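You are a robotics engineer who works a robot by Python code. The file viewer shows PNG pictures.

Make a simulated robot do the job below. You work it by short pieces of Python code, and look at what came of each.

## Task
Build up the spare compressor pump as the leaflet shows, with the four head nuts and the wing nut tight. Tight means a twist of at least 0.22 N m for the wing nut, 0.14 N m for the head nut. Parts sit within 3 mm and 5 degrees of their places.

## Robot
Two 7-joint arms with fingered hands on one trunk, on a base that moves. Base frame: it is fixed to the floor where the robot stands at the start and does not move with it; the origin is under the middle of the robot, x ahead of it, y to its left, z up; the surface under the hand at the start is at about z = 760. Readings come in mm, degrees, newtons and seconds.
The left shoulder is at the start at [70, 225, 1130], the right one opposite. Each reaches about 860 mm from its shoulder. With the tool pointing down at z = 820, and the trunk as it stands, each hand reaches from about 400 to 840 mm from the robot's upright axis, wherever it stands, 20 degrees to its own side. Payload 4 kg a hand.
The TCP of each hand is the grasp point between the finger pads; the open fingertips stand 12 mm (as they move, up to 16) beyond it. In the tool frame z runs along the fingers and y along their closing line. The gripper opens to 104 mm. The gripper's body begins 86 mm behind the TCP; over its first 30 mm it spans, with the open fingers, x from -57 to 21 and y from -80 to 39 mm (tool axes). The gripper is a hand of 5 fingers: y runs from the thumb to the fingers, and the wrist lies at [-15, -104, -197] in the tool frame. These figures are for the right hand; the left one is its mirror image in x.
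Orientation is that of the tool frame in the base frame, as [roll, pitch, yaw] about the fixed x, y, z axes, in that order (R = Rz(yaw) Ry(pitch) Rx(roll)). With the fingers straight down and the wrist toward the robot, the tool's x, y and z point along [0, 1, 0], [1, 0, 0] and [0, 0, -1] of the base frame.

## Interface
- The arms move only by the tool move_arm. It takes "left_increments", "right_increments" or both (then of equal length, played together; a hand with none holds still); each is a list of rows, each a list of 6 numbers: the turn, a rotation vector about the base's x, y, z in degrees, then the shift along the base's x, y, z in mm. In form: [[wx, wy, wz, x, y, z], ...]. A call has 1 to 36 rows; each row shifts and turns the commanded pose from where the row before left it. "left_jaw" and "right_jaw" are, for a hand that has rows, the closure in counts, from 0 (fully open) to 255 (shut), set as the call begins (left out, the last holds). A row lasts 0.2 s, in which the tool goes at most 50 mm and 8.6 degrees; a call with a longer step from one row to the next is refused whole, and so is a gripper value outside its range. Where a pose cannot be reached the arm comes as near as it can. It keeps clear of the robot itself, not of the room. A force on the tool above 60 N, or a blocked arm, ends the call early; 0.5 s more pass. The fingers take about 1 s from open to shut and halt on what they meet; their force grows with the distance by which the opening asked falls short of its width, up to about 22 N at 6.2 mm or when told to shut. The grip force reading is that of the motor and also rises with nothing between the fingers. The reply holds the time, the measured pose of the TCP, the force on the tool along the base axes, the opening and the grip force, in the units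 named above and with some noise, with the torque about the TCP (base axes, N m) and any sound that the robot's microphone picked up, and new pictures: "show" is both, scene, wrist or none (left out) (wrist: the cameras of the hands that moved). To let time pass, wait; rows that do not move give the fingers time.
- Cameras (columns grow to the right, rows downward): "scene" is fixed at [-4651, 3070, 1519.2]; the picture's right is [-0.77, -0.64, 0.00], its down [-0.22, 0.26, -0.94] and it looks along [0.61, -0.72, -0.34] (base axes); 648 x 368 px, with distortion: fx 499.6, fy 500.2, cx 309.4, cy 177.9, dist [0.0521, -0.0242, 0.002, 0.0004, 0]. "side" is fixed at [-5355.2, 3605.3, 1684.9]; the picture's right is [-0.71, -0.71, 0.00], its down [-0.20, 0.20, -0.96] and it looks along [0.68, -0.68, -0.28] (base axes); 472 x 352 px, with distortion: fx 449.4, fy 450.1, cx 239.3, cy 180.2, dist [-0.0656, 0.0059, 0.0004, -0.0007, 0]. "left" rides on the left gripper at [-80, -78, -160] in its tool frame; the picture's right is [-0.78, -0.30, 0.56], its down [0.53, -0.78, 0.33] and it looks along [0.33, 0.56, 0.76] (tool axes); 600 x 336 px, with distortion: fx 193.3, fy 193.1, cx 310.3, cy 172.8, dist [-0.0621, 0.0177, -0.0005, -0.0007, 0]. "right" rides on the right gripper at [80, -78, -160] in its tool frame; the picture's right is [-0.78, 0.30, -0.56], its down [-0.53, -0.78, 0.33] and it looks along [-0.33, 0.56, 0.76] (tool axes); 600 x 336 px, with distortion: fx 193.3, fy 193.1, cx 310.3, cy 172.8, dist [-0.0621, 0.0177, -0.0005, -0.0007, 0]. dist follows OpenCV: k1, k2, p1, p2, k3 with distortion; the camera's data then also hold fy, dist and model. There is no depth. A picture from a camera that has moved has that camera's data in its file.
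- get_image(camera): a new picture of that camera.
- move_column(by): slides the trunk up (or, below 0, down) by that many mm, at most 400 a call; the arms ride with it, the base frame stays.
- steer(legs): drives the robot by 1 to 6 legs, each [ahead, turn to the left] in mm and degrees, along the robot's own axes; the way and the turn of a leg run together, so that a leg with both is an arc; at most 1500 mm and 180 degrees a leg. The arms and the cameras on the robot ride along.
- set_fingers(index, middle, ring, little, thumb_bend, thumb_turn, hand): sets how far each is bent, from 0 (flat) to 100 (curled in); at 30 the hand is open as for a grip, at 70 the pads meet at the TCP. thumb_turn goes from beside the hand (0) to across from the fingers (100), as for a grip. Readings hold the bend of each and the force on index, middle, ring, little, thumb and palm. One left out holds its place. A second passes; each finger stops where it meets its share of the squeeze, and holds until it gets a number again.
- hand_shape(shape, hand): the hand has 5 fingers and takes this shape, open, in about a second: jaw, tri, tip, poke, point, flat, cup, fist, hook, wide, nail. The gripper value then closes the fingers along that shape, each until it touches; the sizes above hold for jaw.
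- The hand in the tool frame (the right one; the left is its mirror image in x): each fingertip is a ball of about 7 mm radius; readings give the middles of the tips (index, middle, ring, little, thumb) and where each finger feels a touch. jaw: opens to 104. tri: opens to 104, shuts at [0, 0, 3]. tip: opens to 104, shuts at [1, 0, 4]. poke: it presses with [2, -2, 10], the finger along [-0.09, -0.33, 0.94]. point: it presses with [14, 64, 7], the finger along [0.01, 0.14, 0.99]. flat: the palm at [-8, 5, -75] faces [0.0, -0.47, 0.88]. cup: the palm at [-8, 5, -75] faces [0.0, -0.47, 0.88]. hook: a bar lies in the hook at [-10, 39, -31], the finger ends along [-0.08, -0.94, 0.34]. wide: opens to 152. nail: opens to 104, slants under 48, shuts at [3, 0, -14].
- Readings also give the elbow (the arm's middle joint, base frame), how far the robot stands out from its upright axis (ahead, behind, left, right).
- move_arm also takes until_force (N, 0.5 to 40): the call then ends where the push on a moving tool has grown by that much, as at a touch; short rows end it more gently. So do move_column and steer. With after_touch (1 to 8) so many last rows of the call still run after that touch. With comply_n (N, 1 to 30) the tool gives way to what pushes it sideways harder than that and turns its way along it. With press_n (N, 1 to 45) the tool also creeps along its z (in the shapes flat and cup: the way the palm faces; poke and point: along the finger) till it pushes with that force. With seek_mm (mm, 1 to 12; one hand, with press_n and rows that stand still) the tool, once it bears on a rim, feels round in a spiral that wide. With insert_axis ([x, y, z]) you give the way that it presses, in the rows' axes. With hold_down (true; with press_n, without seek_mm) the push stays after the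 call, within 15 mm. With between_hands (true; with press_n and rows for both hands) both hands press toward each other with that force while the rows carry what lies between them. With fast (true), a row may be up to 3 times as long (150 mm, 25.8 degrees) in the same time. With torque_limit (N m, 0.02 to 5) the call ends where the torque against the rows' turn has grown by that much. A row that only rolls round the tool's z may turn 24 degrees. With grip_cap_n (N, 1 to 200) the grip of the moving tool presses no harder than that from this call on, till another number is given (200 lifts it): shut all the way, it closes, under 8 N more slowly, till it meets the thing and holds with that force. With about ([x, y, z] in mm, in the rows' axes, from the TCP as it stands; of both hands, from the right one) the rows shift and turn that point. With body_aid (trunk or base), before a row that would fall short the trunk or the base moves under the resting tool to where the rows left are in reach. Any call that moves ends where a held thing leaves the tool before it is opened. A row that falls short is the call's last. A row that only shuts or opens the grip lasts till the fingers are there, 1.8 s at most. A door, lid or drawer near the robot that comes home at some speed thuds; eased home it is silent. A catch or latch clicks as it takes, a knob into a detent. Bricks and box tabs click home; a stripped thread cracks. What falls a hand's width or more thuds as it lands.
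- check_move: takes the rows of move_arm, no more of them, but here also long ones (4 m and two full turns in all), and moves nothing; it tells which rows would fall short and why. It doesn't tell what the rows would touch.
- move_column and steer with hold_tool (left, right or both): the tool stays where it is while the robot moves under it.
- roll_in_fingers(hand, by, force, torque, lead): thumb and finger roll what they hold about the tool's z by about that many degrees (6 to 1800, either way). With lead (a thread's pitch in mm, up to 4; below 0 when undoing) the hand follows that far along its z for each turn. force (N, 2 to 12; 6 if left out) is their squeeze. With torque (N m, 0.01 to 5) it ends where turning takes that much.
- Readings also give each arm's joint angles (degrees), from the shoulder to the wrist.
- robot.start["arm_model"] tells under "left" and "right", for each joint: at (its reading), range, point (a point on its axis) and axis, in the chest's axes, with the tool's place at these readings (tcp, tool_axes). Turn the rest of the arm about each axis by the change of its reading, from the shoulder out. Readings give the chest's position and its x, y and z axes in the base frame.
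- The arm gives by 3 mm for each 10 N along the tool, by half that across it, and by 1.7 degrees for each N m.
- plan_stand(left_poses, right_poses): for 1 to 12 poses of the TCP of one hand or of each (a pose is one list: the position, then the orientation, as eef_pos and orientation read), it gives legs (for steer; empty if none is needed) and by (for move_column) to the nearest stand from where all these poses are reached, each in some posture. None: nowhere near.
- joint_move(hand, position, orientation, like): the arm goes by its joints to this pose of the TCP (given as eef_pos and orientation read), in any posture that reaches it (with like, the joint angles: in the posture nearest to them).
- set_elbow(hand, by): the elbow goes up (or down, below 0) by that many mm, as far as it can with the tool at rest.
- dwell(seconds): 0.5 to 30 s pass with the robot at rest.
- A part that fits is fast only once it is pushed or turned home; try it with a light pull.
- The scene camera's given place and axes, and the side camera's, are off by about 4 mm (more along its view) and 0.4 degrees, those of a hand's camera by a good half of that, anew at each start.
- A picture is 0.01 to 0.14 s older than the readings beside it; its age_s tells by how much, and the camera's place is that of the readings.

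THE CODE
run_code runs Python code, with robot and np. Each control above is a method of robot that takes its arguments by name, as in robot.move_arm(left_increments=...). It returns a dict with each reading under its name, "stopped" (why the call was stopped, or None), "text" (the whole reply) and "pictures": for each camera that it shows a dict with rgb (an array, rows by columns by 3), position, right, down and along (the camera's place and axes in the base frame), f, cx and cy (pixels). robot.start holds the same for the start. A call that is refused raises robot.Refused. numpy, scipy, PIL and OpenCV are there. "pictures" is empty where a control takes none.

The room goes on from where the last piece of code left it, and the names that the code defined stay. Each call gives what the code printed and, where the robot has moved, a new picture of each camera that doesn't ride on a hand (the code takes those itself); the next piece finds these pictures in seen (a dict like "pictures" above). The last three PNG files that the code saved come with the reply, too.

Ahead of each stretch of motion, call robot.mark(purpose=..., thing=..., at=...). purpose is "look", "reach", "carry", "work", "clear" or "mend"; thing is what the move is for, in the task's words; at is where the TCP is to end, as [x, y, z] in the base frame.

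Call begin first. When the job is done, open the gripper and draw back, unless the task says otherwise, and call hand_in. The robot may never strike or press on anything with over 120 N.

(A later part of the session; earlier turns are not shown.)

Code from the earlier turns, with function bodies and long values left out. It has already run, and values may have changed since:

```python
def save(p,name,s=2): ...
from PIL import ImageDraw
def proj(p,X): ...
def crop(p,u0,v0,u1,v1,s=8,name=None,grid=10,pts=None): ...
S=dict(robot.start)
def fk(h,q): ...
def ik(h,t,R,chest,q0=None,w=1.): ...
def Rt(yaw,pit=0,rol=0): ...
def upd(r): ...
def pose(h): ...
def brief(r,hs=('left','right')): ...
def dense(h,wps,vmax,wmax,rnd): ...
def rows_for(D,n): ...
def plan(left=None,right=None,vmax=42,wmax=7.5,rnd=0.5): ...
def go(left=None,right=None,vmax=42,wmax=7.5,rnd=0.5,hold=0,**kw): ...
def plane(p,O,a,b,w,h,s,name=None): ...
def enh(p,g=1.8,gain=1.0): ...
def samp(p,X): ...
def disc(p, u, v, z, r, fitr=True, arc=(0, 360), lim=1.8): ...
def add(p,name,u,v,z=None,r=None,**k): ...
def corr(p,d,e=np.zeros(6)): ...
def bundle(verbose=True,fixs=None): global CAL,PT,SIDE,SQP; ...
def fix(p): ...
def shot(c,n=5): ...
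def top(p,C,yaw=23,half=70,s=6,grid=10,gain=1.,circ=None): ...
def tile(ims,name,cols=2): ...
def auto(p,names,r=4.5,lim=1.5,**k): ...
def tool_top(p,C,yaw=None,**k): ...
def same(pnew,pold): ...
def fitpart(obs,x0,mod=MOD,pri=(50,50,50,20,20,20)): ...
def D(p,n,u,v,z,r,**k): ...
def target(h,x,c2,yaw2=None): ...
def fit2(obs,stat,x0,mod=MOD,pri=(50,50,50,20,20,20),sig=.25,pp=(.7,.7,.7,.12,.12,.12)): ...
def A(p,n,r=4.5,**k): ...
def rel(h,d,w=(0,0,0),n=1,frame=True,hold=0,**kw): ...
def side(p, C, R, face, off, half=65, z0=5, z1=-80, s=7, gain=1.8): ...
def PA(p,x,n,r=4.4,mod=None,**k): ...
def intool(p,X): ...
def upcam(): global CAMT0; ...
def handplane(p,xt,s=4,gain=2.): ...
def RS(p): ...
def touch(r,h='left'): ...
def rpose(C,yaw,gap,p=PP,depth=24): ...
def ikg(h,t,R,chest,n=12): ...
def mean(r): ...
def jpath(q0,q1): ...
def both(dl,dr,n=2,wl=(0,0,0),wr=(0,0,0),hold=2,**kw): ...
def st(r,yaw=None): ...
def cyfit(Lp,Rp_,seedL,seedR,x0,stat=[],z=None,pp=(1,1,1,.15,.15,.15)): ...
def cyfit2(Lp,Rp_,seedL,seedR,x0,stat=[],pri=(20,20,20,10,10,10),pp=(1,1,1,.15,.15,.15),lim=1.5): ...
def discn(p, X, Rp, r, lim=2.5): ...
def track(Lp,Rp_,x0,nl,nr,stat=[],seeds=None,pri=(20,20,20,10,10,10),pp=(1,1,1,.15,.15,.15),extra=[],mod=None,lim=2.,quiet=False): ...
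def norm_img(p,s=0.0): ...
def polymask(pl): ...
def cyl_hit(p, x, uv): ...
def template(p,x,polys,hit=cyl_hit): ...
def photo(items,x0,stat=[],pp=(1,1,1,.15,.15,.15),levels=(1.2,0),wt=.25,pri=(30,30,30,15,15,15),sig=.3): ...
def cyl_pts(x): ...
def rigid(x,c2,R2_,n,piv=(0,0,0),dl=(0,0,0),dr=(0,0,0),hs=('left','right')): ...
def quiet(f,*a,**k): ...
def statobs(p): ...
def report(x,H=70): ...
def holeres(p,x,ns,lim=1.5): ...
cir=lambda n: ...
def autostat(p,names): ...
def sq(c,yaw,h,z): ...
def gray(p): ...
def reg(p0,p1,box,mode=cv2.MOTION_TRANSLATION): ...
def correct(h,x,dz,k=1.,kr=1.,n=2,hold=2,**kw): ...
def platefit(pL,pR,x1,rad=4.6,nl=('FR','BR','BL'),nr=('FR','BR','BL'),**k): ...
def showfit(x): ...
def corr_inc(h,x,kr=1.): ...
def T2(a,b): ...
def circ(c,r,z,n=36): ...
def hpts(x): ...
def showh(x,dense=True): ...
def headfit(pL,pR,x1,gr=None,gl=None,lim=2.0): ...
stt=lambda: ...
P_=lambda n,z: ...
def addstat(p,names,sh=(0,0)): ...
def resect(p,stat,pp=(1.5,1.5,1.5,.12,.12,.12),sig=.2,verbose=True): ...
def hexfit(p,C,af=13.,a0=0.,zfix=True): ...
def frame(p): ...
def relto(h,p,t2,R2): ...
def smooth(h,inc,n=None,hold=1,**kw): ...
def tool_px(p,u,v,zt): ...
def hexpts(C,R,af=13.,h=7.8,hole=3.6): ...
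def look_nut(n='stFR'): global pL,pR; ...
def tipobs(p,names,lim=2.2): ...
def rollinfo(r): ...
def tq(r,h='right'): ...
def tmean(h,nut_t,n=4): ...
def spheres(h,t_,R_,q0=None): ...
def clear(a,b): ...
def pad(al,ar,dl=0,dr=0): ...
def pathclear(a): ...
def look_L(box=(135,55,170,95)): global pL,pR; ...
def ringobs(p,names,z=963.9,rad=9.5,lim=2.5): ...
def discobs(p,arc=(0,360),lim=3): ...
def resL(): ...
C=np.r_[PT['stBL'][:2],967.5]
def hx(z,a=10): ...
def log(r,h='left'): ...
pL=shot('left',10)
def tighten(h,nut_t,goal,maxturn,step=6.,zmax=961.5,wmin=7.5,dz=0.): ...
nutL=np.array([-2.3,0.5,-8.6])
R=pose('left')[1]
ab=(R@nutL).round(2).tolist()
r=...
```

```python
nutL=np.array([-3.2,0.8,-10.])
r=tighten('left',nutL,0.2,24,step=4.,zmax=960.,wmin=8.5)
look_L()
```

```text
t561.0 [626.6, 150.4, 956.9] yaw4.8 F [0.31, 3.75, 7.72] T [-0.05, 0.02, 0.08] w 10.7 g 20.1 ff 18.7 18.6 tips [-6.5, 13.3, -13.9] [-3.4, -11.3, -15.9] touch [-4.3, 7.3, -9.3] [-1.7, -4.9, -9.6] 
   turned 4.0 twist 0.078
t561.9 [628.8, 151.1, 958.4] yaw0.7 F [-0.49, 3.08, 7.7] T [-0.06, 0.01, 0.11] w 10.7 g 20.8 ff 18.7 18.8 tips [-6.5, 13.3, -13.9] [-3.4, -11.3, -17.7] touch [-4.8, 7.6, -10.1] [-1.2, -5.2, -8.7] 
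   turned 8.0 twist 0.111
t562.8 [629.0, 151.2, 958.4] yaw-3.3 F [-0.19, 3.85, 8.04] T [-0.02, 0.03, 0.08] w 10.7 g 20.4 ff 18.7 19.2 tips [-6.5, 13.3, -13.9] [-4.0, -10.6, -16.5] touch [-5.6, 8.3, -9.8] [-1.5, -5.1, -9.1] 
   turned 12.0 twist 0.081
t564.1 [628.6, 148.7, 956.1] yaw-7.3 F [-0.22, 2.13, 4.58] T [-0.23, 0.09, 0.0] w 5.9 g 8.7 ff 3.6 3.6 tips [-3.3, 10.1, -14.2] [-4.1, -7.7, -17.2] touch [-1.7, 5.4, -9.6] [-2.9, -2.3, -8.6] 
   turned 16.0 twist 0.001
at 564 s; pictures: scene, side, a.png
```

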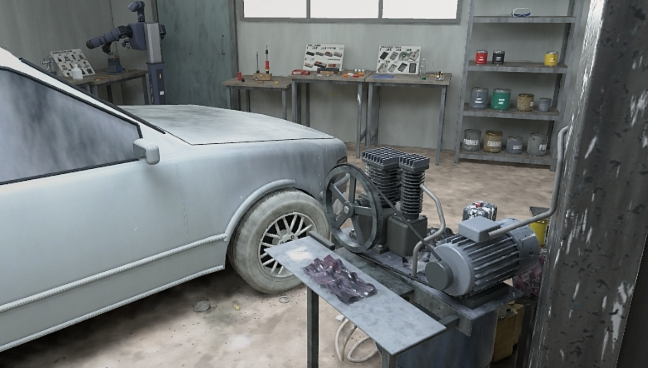

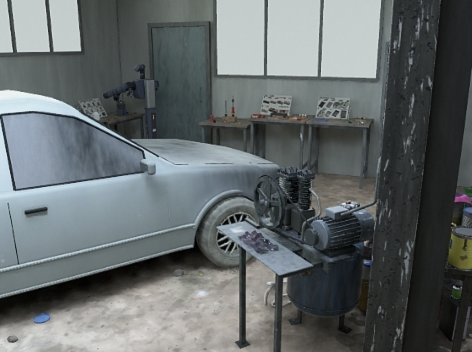

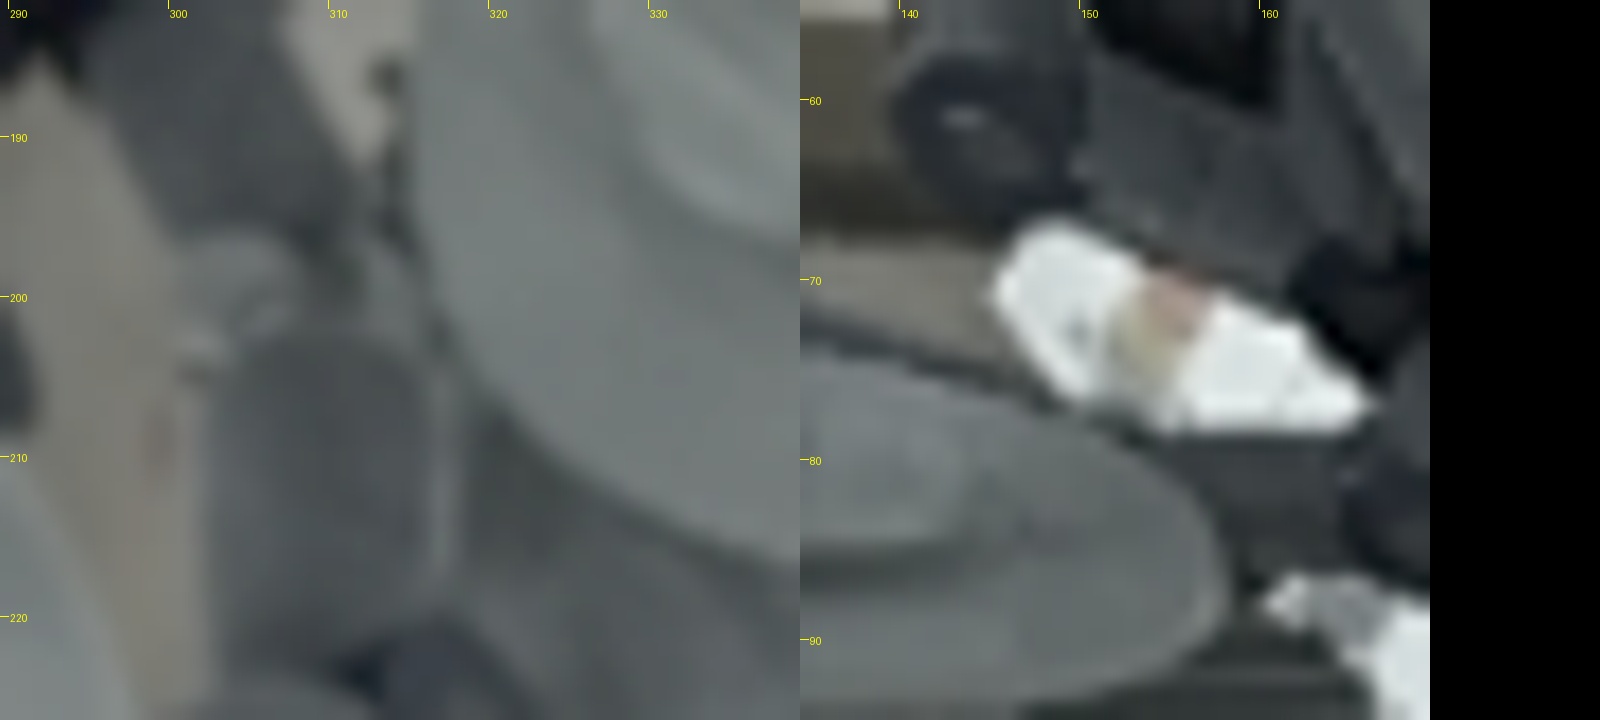

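```python
robot.mark(purpose='mend',thing='head nut',at=[628,149,960])
r=upd(robot.move_arm(left_increments=[[0]*6]+[[0,0,0,0,0,2.]]*3+[[0]*6]*2,left_jaw=200));log(r)
pL=shot('left',20);resL();print(intool(pL,C)[:2]);t_,R_=frame(pL)
hf=hexfit(pL,np.r_[PT['stBL'][:2],970.6],a0=0);print(hf)
tile([crop(enh(pL,1.7,1.25),290,180,330,225,20,pts=hx(970.6,hf[2])+[PT['stBL']]),crop(enh(pL,1.7,1.25),290,180,330,225,20)],'a.png')
save(enh(pL,1.4,1.1),'b.png',2)
```

```text
t566.9 [627.9, 148.6, 958.4] yaw-7.7 F [0.13, 0.14, 0.36] T [-0.02, 0.04, -0.03] w 22.6 g 0.0 ff 0.0 0.1 tips [-3.5, 18.4, -13.7] [-3.3, -19.6, -14.8] touch None None 
resect [-0.03, 0.65, -1.55, -0.1, -0.08, 0.07] bstFL(0.7,0.4) bstFR(-0.3,0.4) disc(-0.1,-0.2) disc(-0.1,-0.2) cst(0.2,-0.2)
(array([-1.6,  0.4, -7.5]), array([629.1, 148. , 960. ]))
[-0.7 -0.2 27.7 16.4]
at 567 s; pictures: scene, side, a.png, b.png
```

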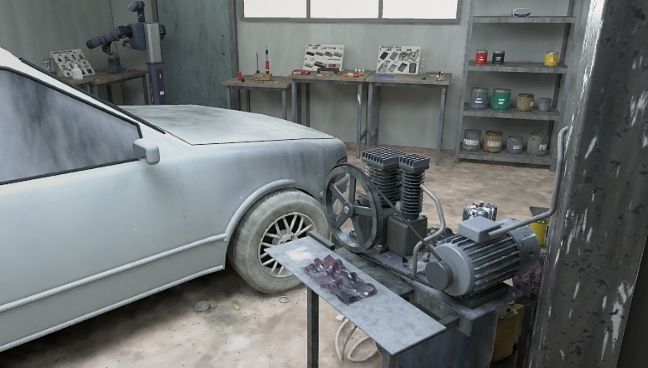

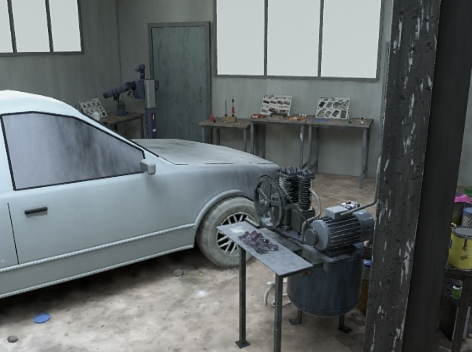

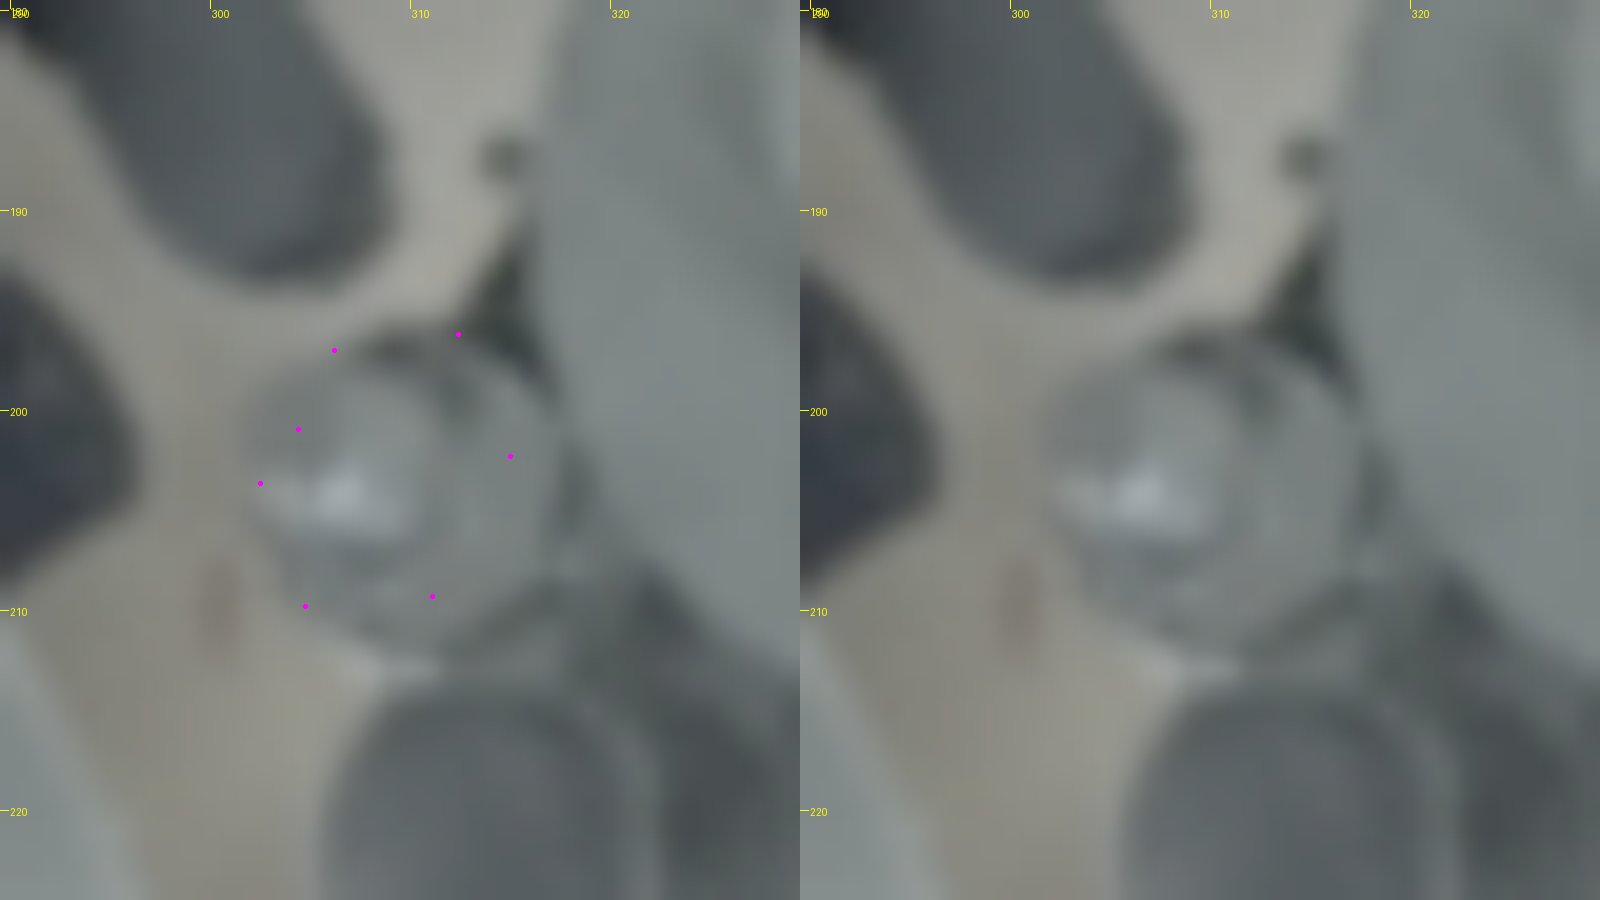

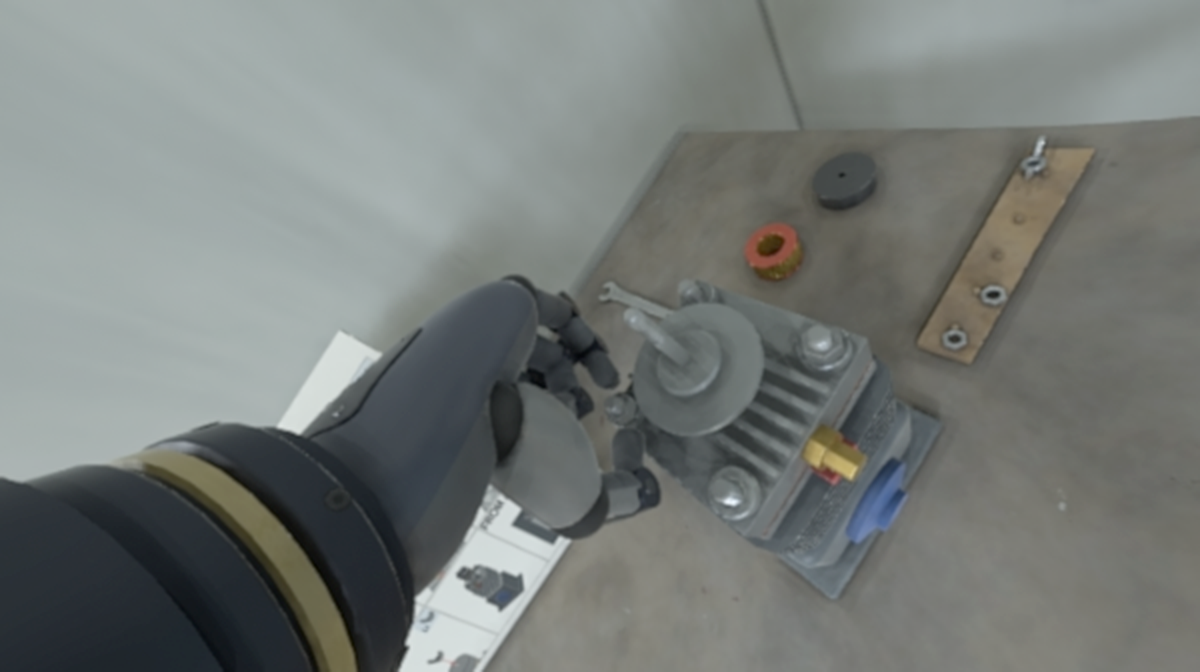

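```python
def prism_img(p,c,a,box,s=20,z0=963.9,z1=970.6,g=1.7):
    u0,v0,u1,v1=box
    q=dict(p);A_=np.asarray(p['rgb']).astype(float);sub=A_[v0:v1,u0:u1];lo,hi=np.percentile(sub,2),np.percentile(sub,98)
    q['rgb']=np.clip((A_-lo)/(hi-lo)*255,0,255).astype(np.uint8)
    im=crop(q,*box,s);d=ImageDraw.Draw(im,'RGBA')
    if a is not None:
        for z,col in((z0,(0,255,255,200)),(z1,(255,0,255,200))):
            V=np.array([np.r_[c[:2],z]+7.5*np.array([np.cos(np.radians(a+30+60*k)),np.sin(np.radians(a+30+60*k)),0]) for k in range(7)])
            uv=proj(p,V);d.line([((x-u0+.5)*s,(y-v0+.5)*s) for x,y in uv],fill=col,width=1)
        d.text((30,30),'a=%.0f'%a,fill=(255,0,0,255))
    return im
box=(295,190,325,218)
tile([prism_img(pL,PT['stBL'],a,box,18) for a in (None,-12,-4,4,12,20)],'a.png',3)
```

```text
at 567 s; pictures: a.png
```

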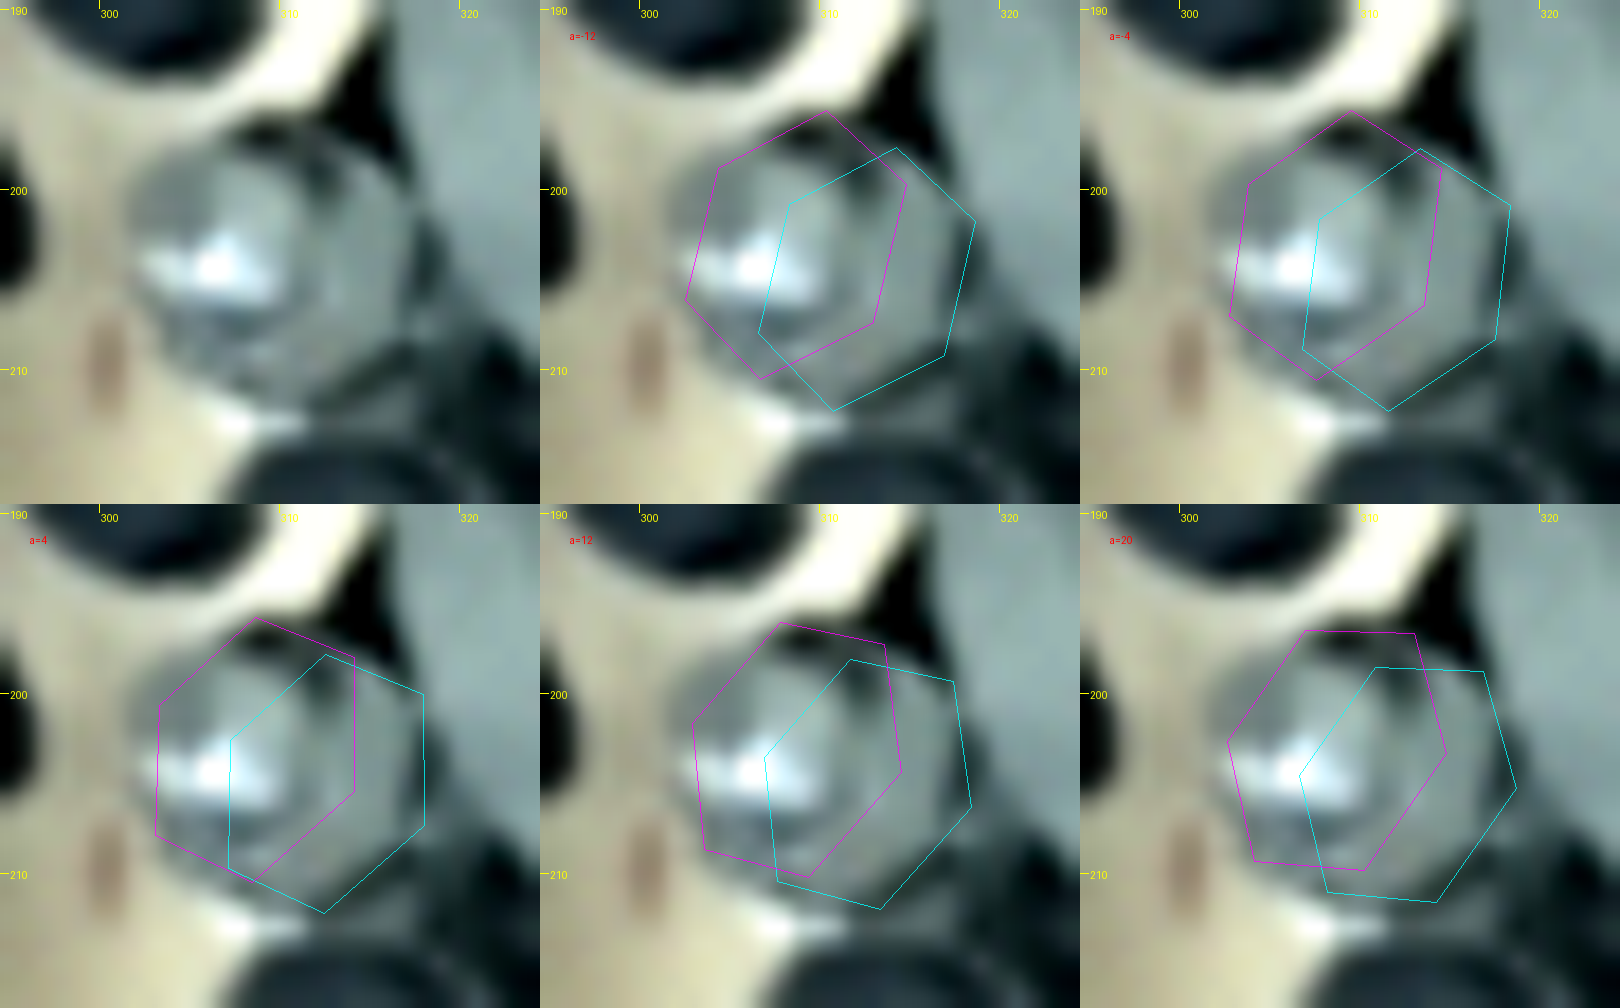

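```python
pR=shot('right',16)
# nut1 position and flats from the two present views
resect(pR,discobs(pR)+tipobs(pR,['cst','stFL','stBR'],lim=3))
for p,n in((pL,'L'),(pR,'R')):
    for k in('nut1','nut2'): print(n,k,hexfit(p,PT[k],a0=20).round(1))
tile([crop(enh(pL,1.4,1.1),455,125,520,190,12,pts=[PT['nut1'],PT['nut2']]),crop(enh(pR,1.3,1.),135,225,200,290,12,pts=[PT['nut1'],PT['nut2']])],'a.png')
Rp=Rt(50);tp=np.r_[PT['nut1'][:2],800.]-Rp@np.array([-2.5,-.7,0])
wl=[((630,152,1010),Rt(-5,3)),((625,130,1062),Rt(5)),((622,20,1062),Rt(40)),((tp[0]+3,tp[1]-8,980),Rp),(tp,Rp)]
a=plan(left=wl);print(len(a['left_increments']))
print(robot.check_move(**a)['text'])
a2=dict(a,right_increments=[[0]*6]*len(a['left_increments']));print(pathclear(a2))
```

```text
resect [-0.18, -0.56, -0.2, 0.05, 0.0, -0.0] disc(-0.9,0.6) cst(-0.1,0.1) stFL(0.1,-0.2) stBR(0.5,-0.3)
L nut1 [-0.2  0.5 47.1 13.8]
L nut2 [-0.3  0.5 -6.7 13.8]
R nut1 [ 0.1 -0.1 -7.2 13.3]
R nut2 [ 0.2  0.  -5.9 13.2]
17
every row is in reach
left fingertips at the last pose, as now bent (base frame): [[637.0, -24.0, 815.0], [613.0, -33.0, 848.0], [599.0, -25.0, 856.0], [589.0, -18.0, 862.0], [613.0, -52.0, 816.0]]
[(267, -16, 224), (266, 0, 224), (262, 26, 224), (252, 37, 224), (223, 37, 224), (194, 37, 224), (166, 42, 224), (140, 50, 224), (111, 53, 224), (77, 47, 224), (47, 46, 224), (41, 35, 224), (59, 20, 224), (77, 5, 224), (80, 3, 224), (88, 1, 224), (93, 0, 224)]
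at 567 s; pictures: scene, side, a.png
```

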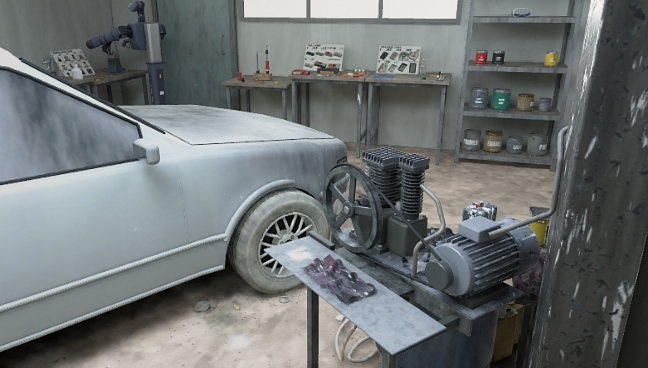

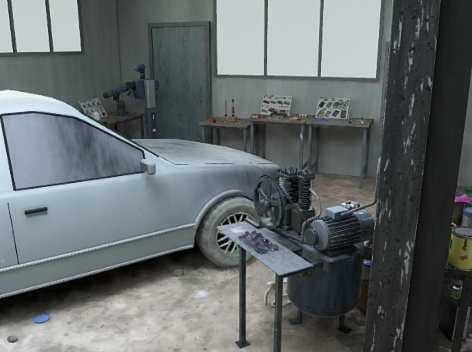

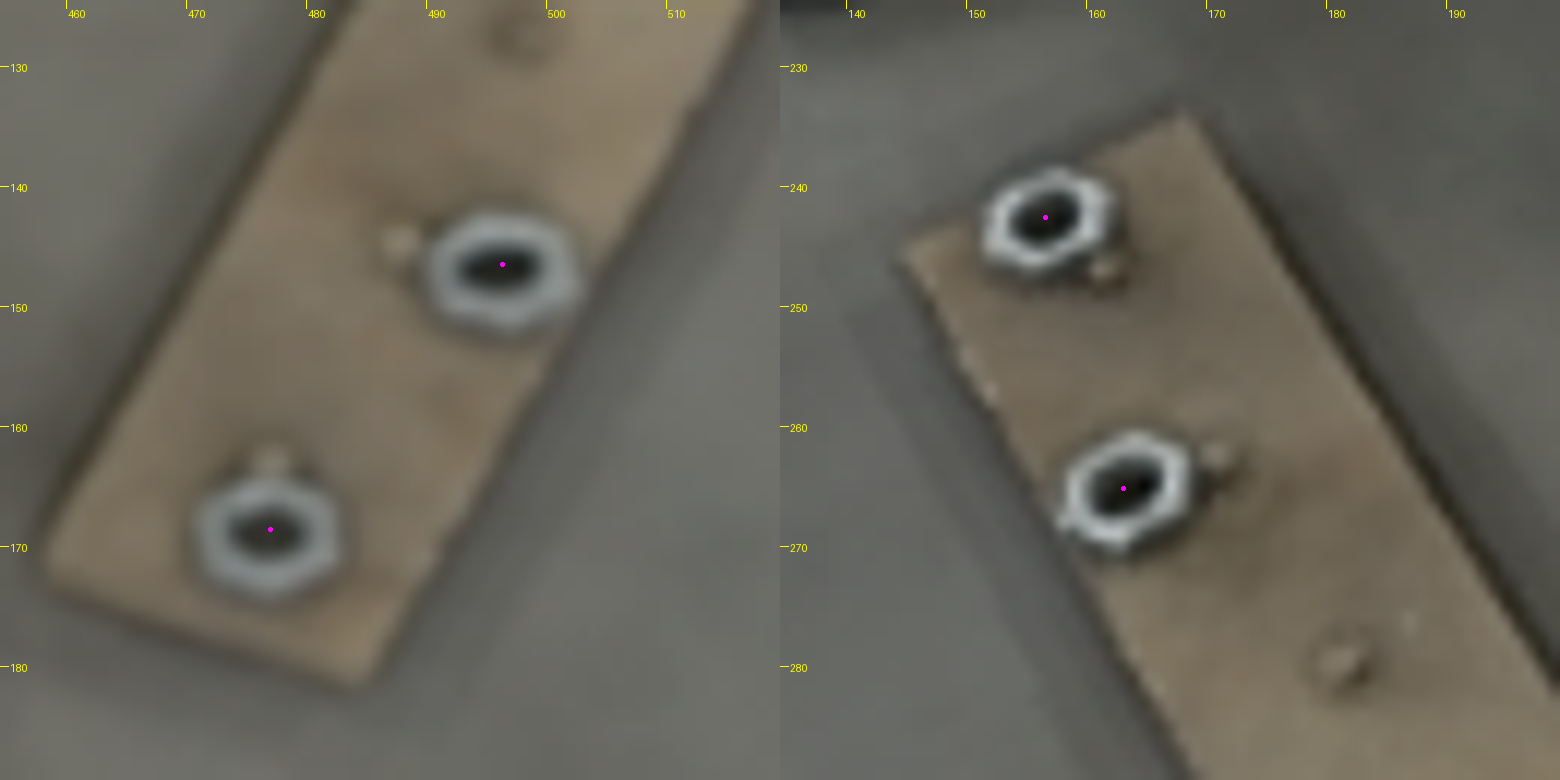

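```python
robot.mark(purpose='reach',thing='head nut',at=[round(tp[0]),round(tp[1]),762])
tp[2]=785.
wl=[((629,151,1012),Rt(-6,3)),((625,132,1062),Rt(5)),((620,20,1062),Rt(40)),((tp[0]+2,tp[1]-12,985),Rp),((tp[0]+1,tp[1]-6,850),Rp),(tp,Rp)]
r=go(left=wl,hold=1,left_jaw=210,grip_cap_n=200,rnd=0.4)
pL=shot('left',10);pR=shot('right',10)
save(enh(pL,1.4,1.1),'b.png',2)
q=proj(pL,PT['nut1']);print(q)
tile([crop(enh(pL,1.5,1.1),290,175,360,245,11,pts=[PT['nut1']]),crop(enh(pR,1.3,1.),120,200,190,270,11,pts=[PT['nut1']])],'a.png')
```

```text
t 570.7 stopped None
  left [621.8, -36.8, 785.7] [-179.9, 0.0, 140.2] F [0.5, -0.5, 0.4] T [-0.04, 0.01, 0.0] w 18.3 g 0.0 ff [0.0, 0.0, 0.1, 0.0, 0.0, 0.1]
[318.8 209.8]
at 571 s; pictures: scene, side, b.png, a.png
```

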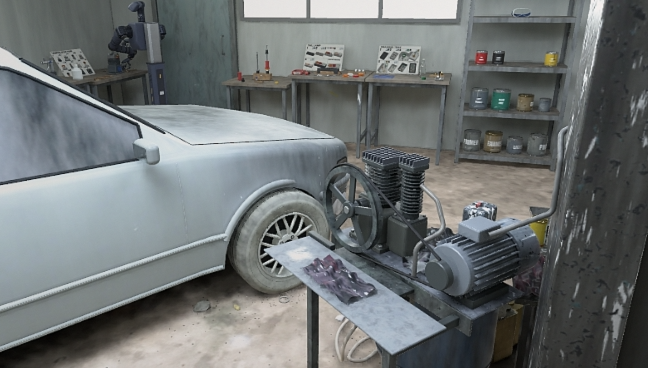

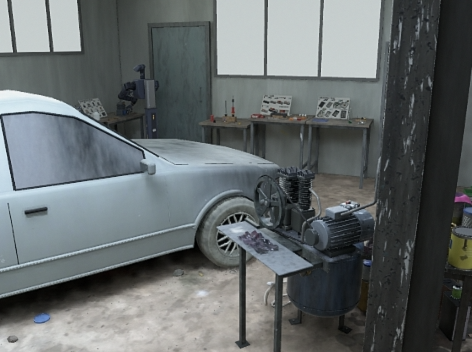

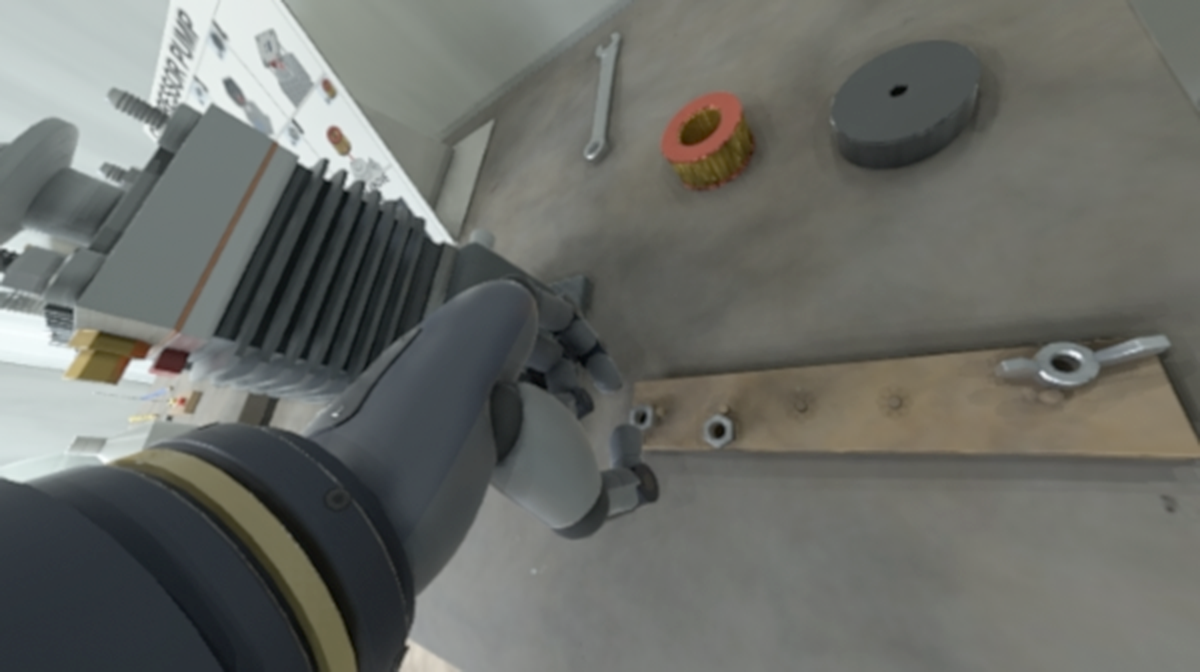

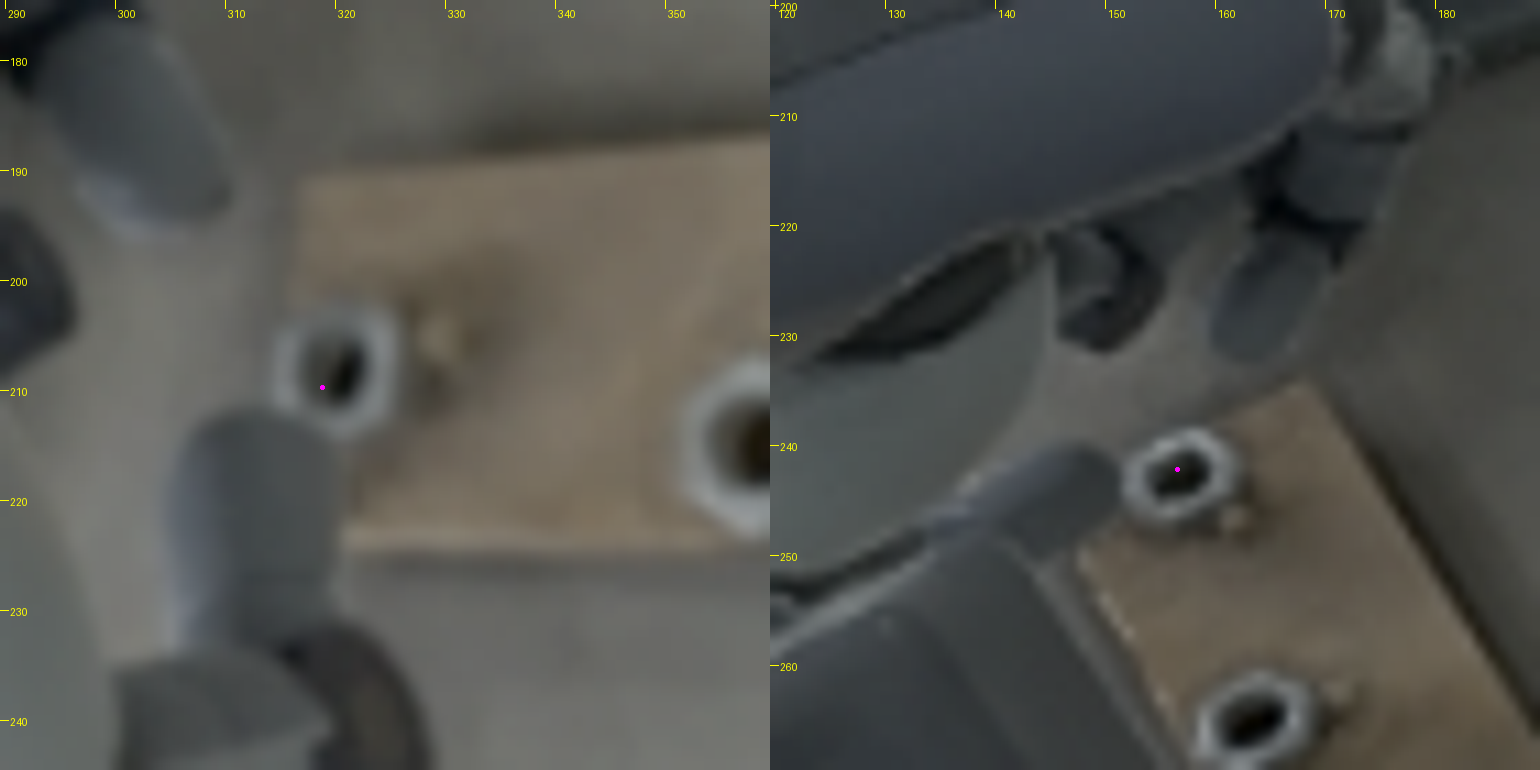

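```python
obs=[]
for n,rad in(('nut1',3.8),('nut2',3.8),('wn',3.2),('lid',3.3),('filt',14)):
    q=proj(pL,PT[n]);a_,b_,_=disc(pL,q[0]+.7,q[1]-1.2,PT[n][2],rad,fitr=False,lim=3);print(n,q.round(1),round(a_,1),round(b_,1));obs.append((pL,n,a_,b_))
print('before',tool_px(pL,obs[0][2],obs[0][3],9.5))
resect(pL,obs+[obs[0]])
print(intool(pL,PT['nut1'])[:2], hexfit(pL,PT['nut1'],a0=50))
print(S['left_fingertips'])
crop(enh(pL,1.5,1.1),480,150,600,215,12,'a.png',pts=[PT['wn']])
crop(enh(pL,1.5,1.1),270,5,330,95,12,'b.png',pts=[PT['ring']])
```

```text
nut1 [318.8 209.8] 319.8 208.1
nut2 [357.2 216.6] 358.1 214.8
wn [529.6 183.3] 532.2 181.2
lid [447.2  46.3] 448.7 45.1
filt [347.6  63.9] 349.4 63.2
before [-1.7 -0.7  9.5]
resect [-0.89, 2.14, 0.16, 0.13, -0.1, -0.21] nut1(0.1,0.1) nut2(0.2,0.2) wn(-0.2,-0.0) lid(0.2,-0.1) filt(-0.4,-0.4) nut1(0.1,0.1)
(array([-1.6, -0.8,  9.6]), array([622.9, -36.4, 785.8])) [ 0.2  0.1 54.  13.1]
[[-3.3, 16.0, -13.0], [8.5, -4.4, -47.0], [25.5, -7.0, -56.3], [37.4, -8.1, -62.1], [-3.7, -17.2, -14.3]]
at 571 s; pictures: a.png, b.png
```

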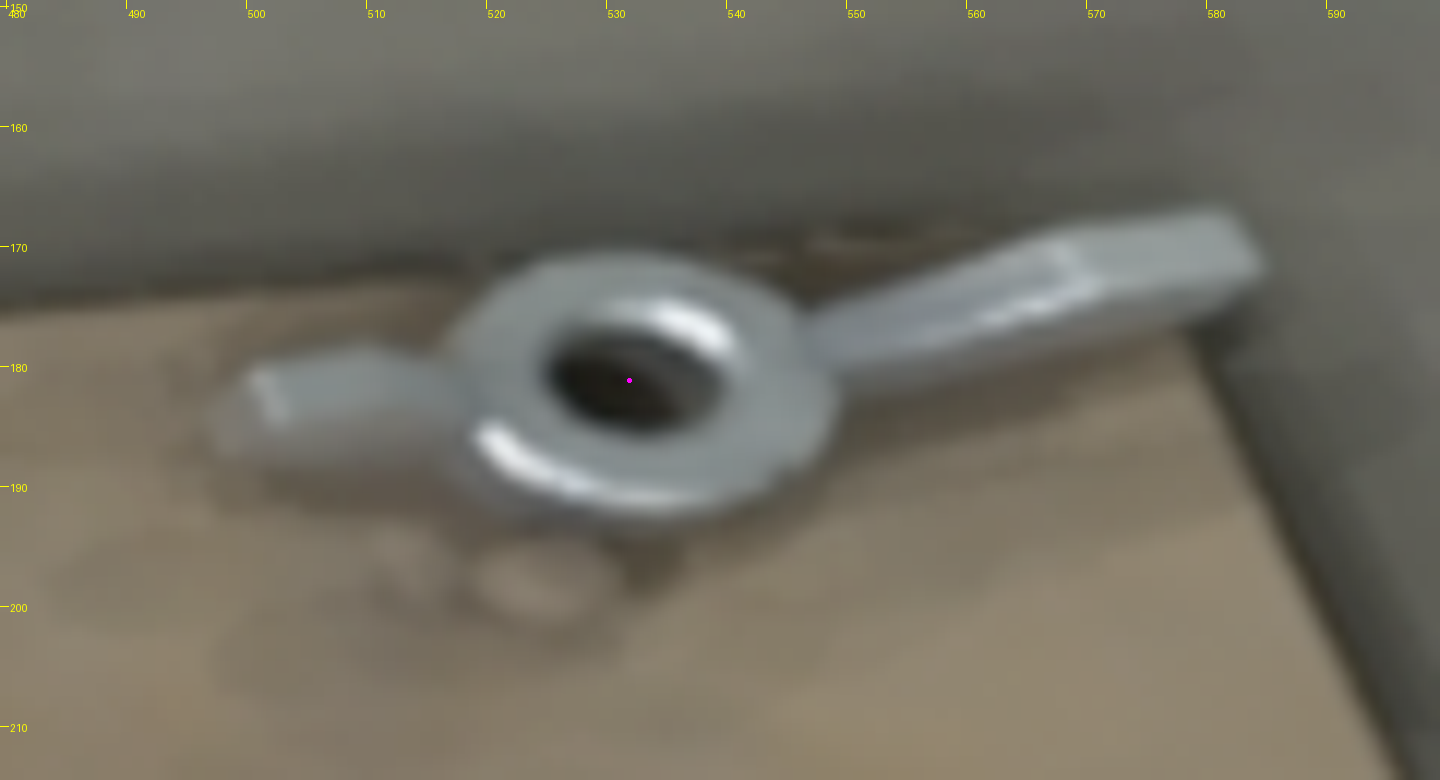

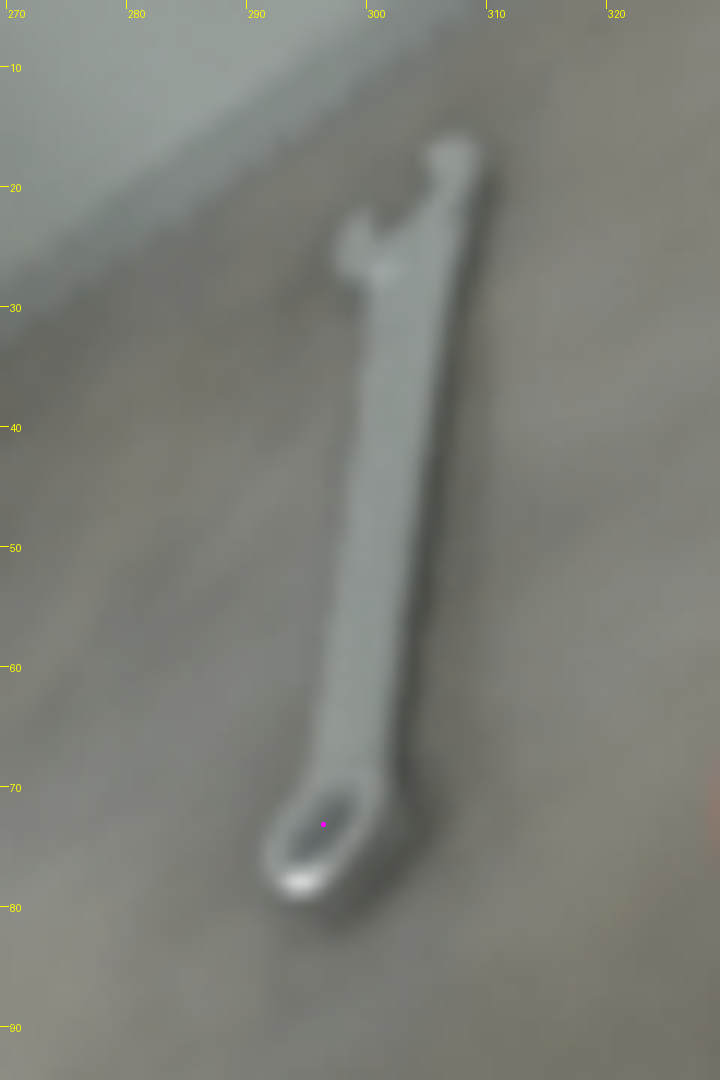

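```python
pLn1=pL;pRn1=pR
R=pose('left')[1];d=R@np.array([1.1,-0.1,0]);d[2]=-20.5
r=smooth('left',np.r_[0,0,2.5,d],n=4,hold=0)
r=upd(robot.move_arm(left_increments=[[0]*6]*5,press_n=3));log(r)
if r['left_eef_pos'][2]<764:
    r=upd(robot.move_arm(left_increments=[[0]*6]*3,left_jaw=255,grip_cap_n=5,press_n=3));log(r)
    robot.mark(purpose='carry',thing='head nut',at=[568,121,965])
    r=upd(robot.move_arm(left_increments=[[0,0,0,0,0,k] for k in (4,8,8,6)]));log(r)
pL=shot('left',10);pR=shot('right',10)
tile([crop(enh(pL,1.5,1.1),285,175,340,230,14),crop(enh(pR,1.3,1.),130,205,185,260,14,pts=[PT['nut1']])],'a.png')
```

```text
t 571.7 stopped None
  left [622.5, -35.2, 765.2] [180.0, -0.2, 142.8] F [0.4, -0.2, 0.0] T [-0.01, -0.04, -0.04] w 18.3 g 0.1 ff [0.0, 0.0, 0.1, 0.1, 0.1, 0.0]
t572.9 [621.5, -34.6, 762.9] yaw52.8 F [-0.19, 0.49, 1.89] T [0.0, -0.03, 0.01] w 19.2 g 0.0 ff 3.3 0.0 tips [-2.9, 16.7, -13.8] [-3.7, -17.2, -14.3] touch [-5.9, 14.1, -6.6] None 
t574.2 [621.5, -34.7, 762.7] yaw52.8 F [0.12, 0.98, 2.64] T [0.05, 0.0, -0.01] w 10.0 g 5.1 ff 5.9 3.5 tips [-4.0, 10.7, -13.9] [-2.6, -13.4, -16.2] touch [-3.3, 8.5, -9.9] [-1.8, -6.6, -13.9] 
t575.4 [621.6, -34.3, 788.4] yaw52.7 F [0.9, 0.6, 0.4] T [0.0, 0.02, -0.02] w 8.9 g 4.4 ff 3.8 3.7 tips [-2.6, 10.2, -13.9] [-2.4, -13.5, -15.1] touch [-2.2, 5.4, -11.2] [-2.3, -8.1, -13.5]
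at 575 s; pictures: scene, side, a.png
```

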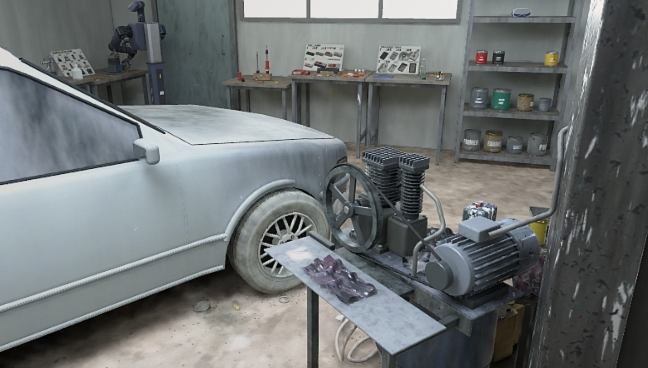

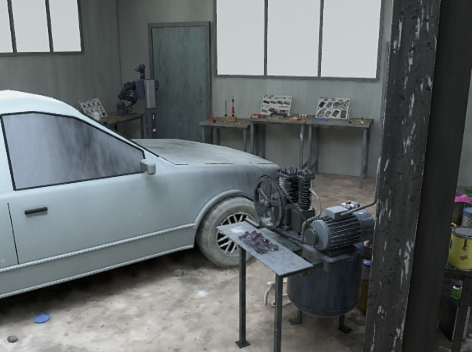

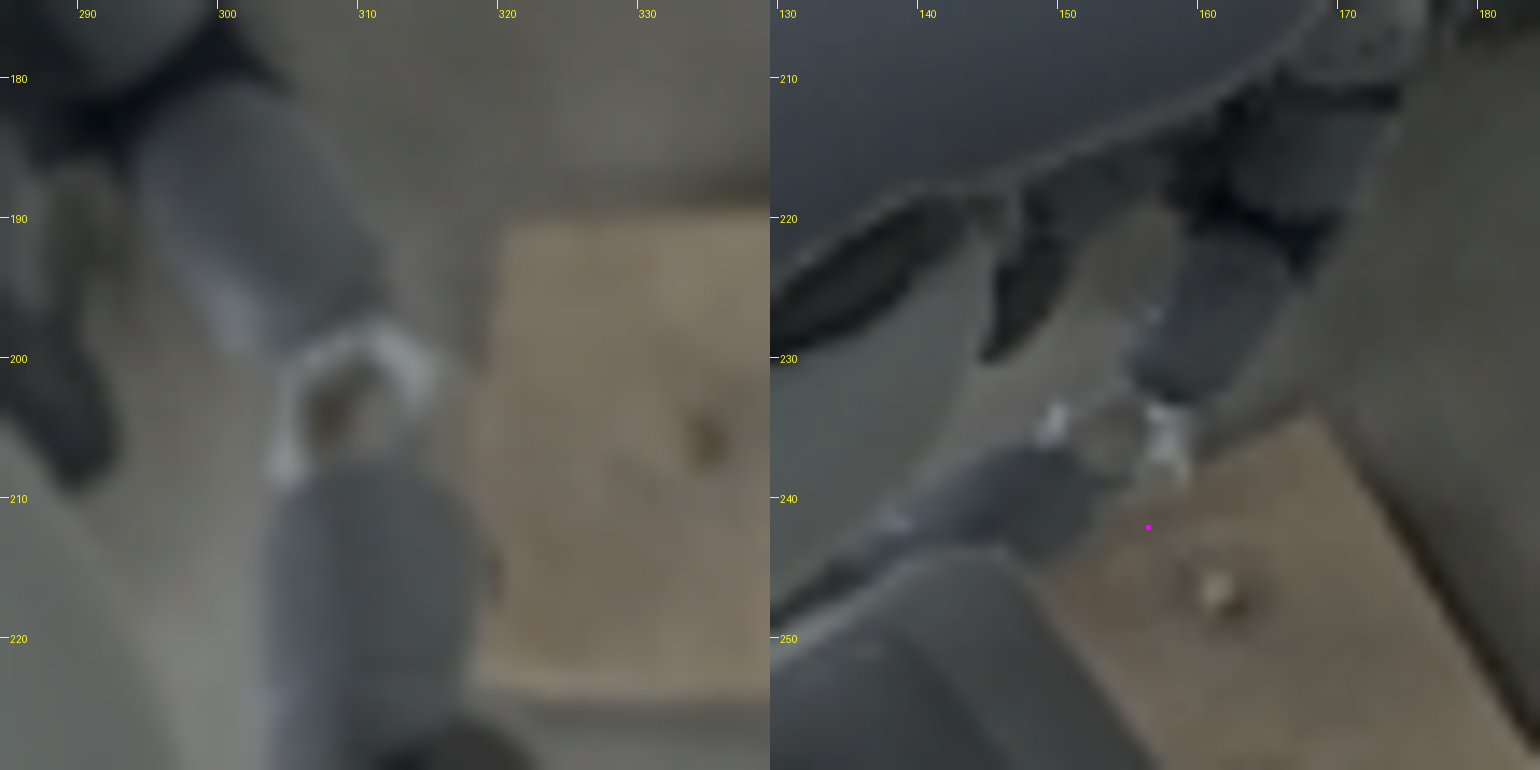

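```python
nt=tool_px(pL,309.5,203.7,-12.2);print(nt)
Rp=Rt(50);tp=np.r_[PT['stFL'][:2],978.]-Rp@np.array([nt[0],nt[1],0])
t0=pose('left')[0]
wl=[((t0[0]+1,t0[1]-8,860),Rp),((618,-42,1000),Rp),((600,10,1048),Rp),((tp[0]-2,tp[1]-6,1042),Rp),(tp,Rp)]
a=plan(left=wl,vmax=38,rnd=0.4);print(robot.check_move(**a)['text'].split('\n')[0]);print(pathclear(dict(a,right_increments=[[0]*6]*len(a['left_increments']))))
r=go(left=wl,vmax=38,rnd=0.4,hold=2);log(r)
pL=shot('left',14);pR=shot('right',14)
save(enh(pL,1.4,1.1),'b.png',2)
tile([crop(enh(pL,1.5,1.1),285,180,340,235,14),crop(enh(pR,1.3,1.),65,40,120,95,14,pts=[PT['stFL']])],'a.png')
```

```text
[ -3.1  -1.3 -12.2]
every row is in reach
[(90, 0, 224), (81, 5, 224), (76, 6, 224), (74, 12, 224), (53, 27, 224), (41, 39, 224), (47, 53, 224), (75, 48, 224), (108, 44, 224), (141, 25, 224), (174, 13, 224), (204, 18, 224), (211, 3, 224), (211, -15, 224), (212, -21, 224)]
t 578.9 stopped None
  left [567.9, 123.3, 978.3] [-180.0, 0.1, 140.0] F [0.5, -0.5, -1.1] T [0.01, -0.01, 0.02] w 7.2 g 4.4 ff [3.8, 0.0, 0.0, 0.1, 3.7, 0.1]
t578.9 [567.9, 123.3, 978.3] yaw50.0 F [-0.32, -0.44, 0.09] T [0.01, -0.01, 0.02] w 7.2 g 4.4 ff 3.8 3.7 tips [-4.3, 10.4, -13.7] [-3.1, -14.2, -14.0] touch [-1.8, 3.5, -9.9] [-2.9, -8.4, -10.6]
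at 579 s; pictures: scene, side, b.png, a.png
```

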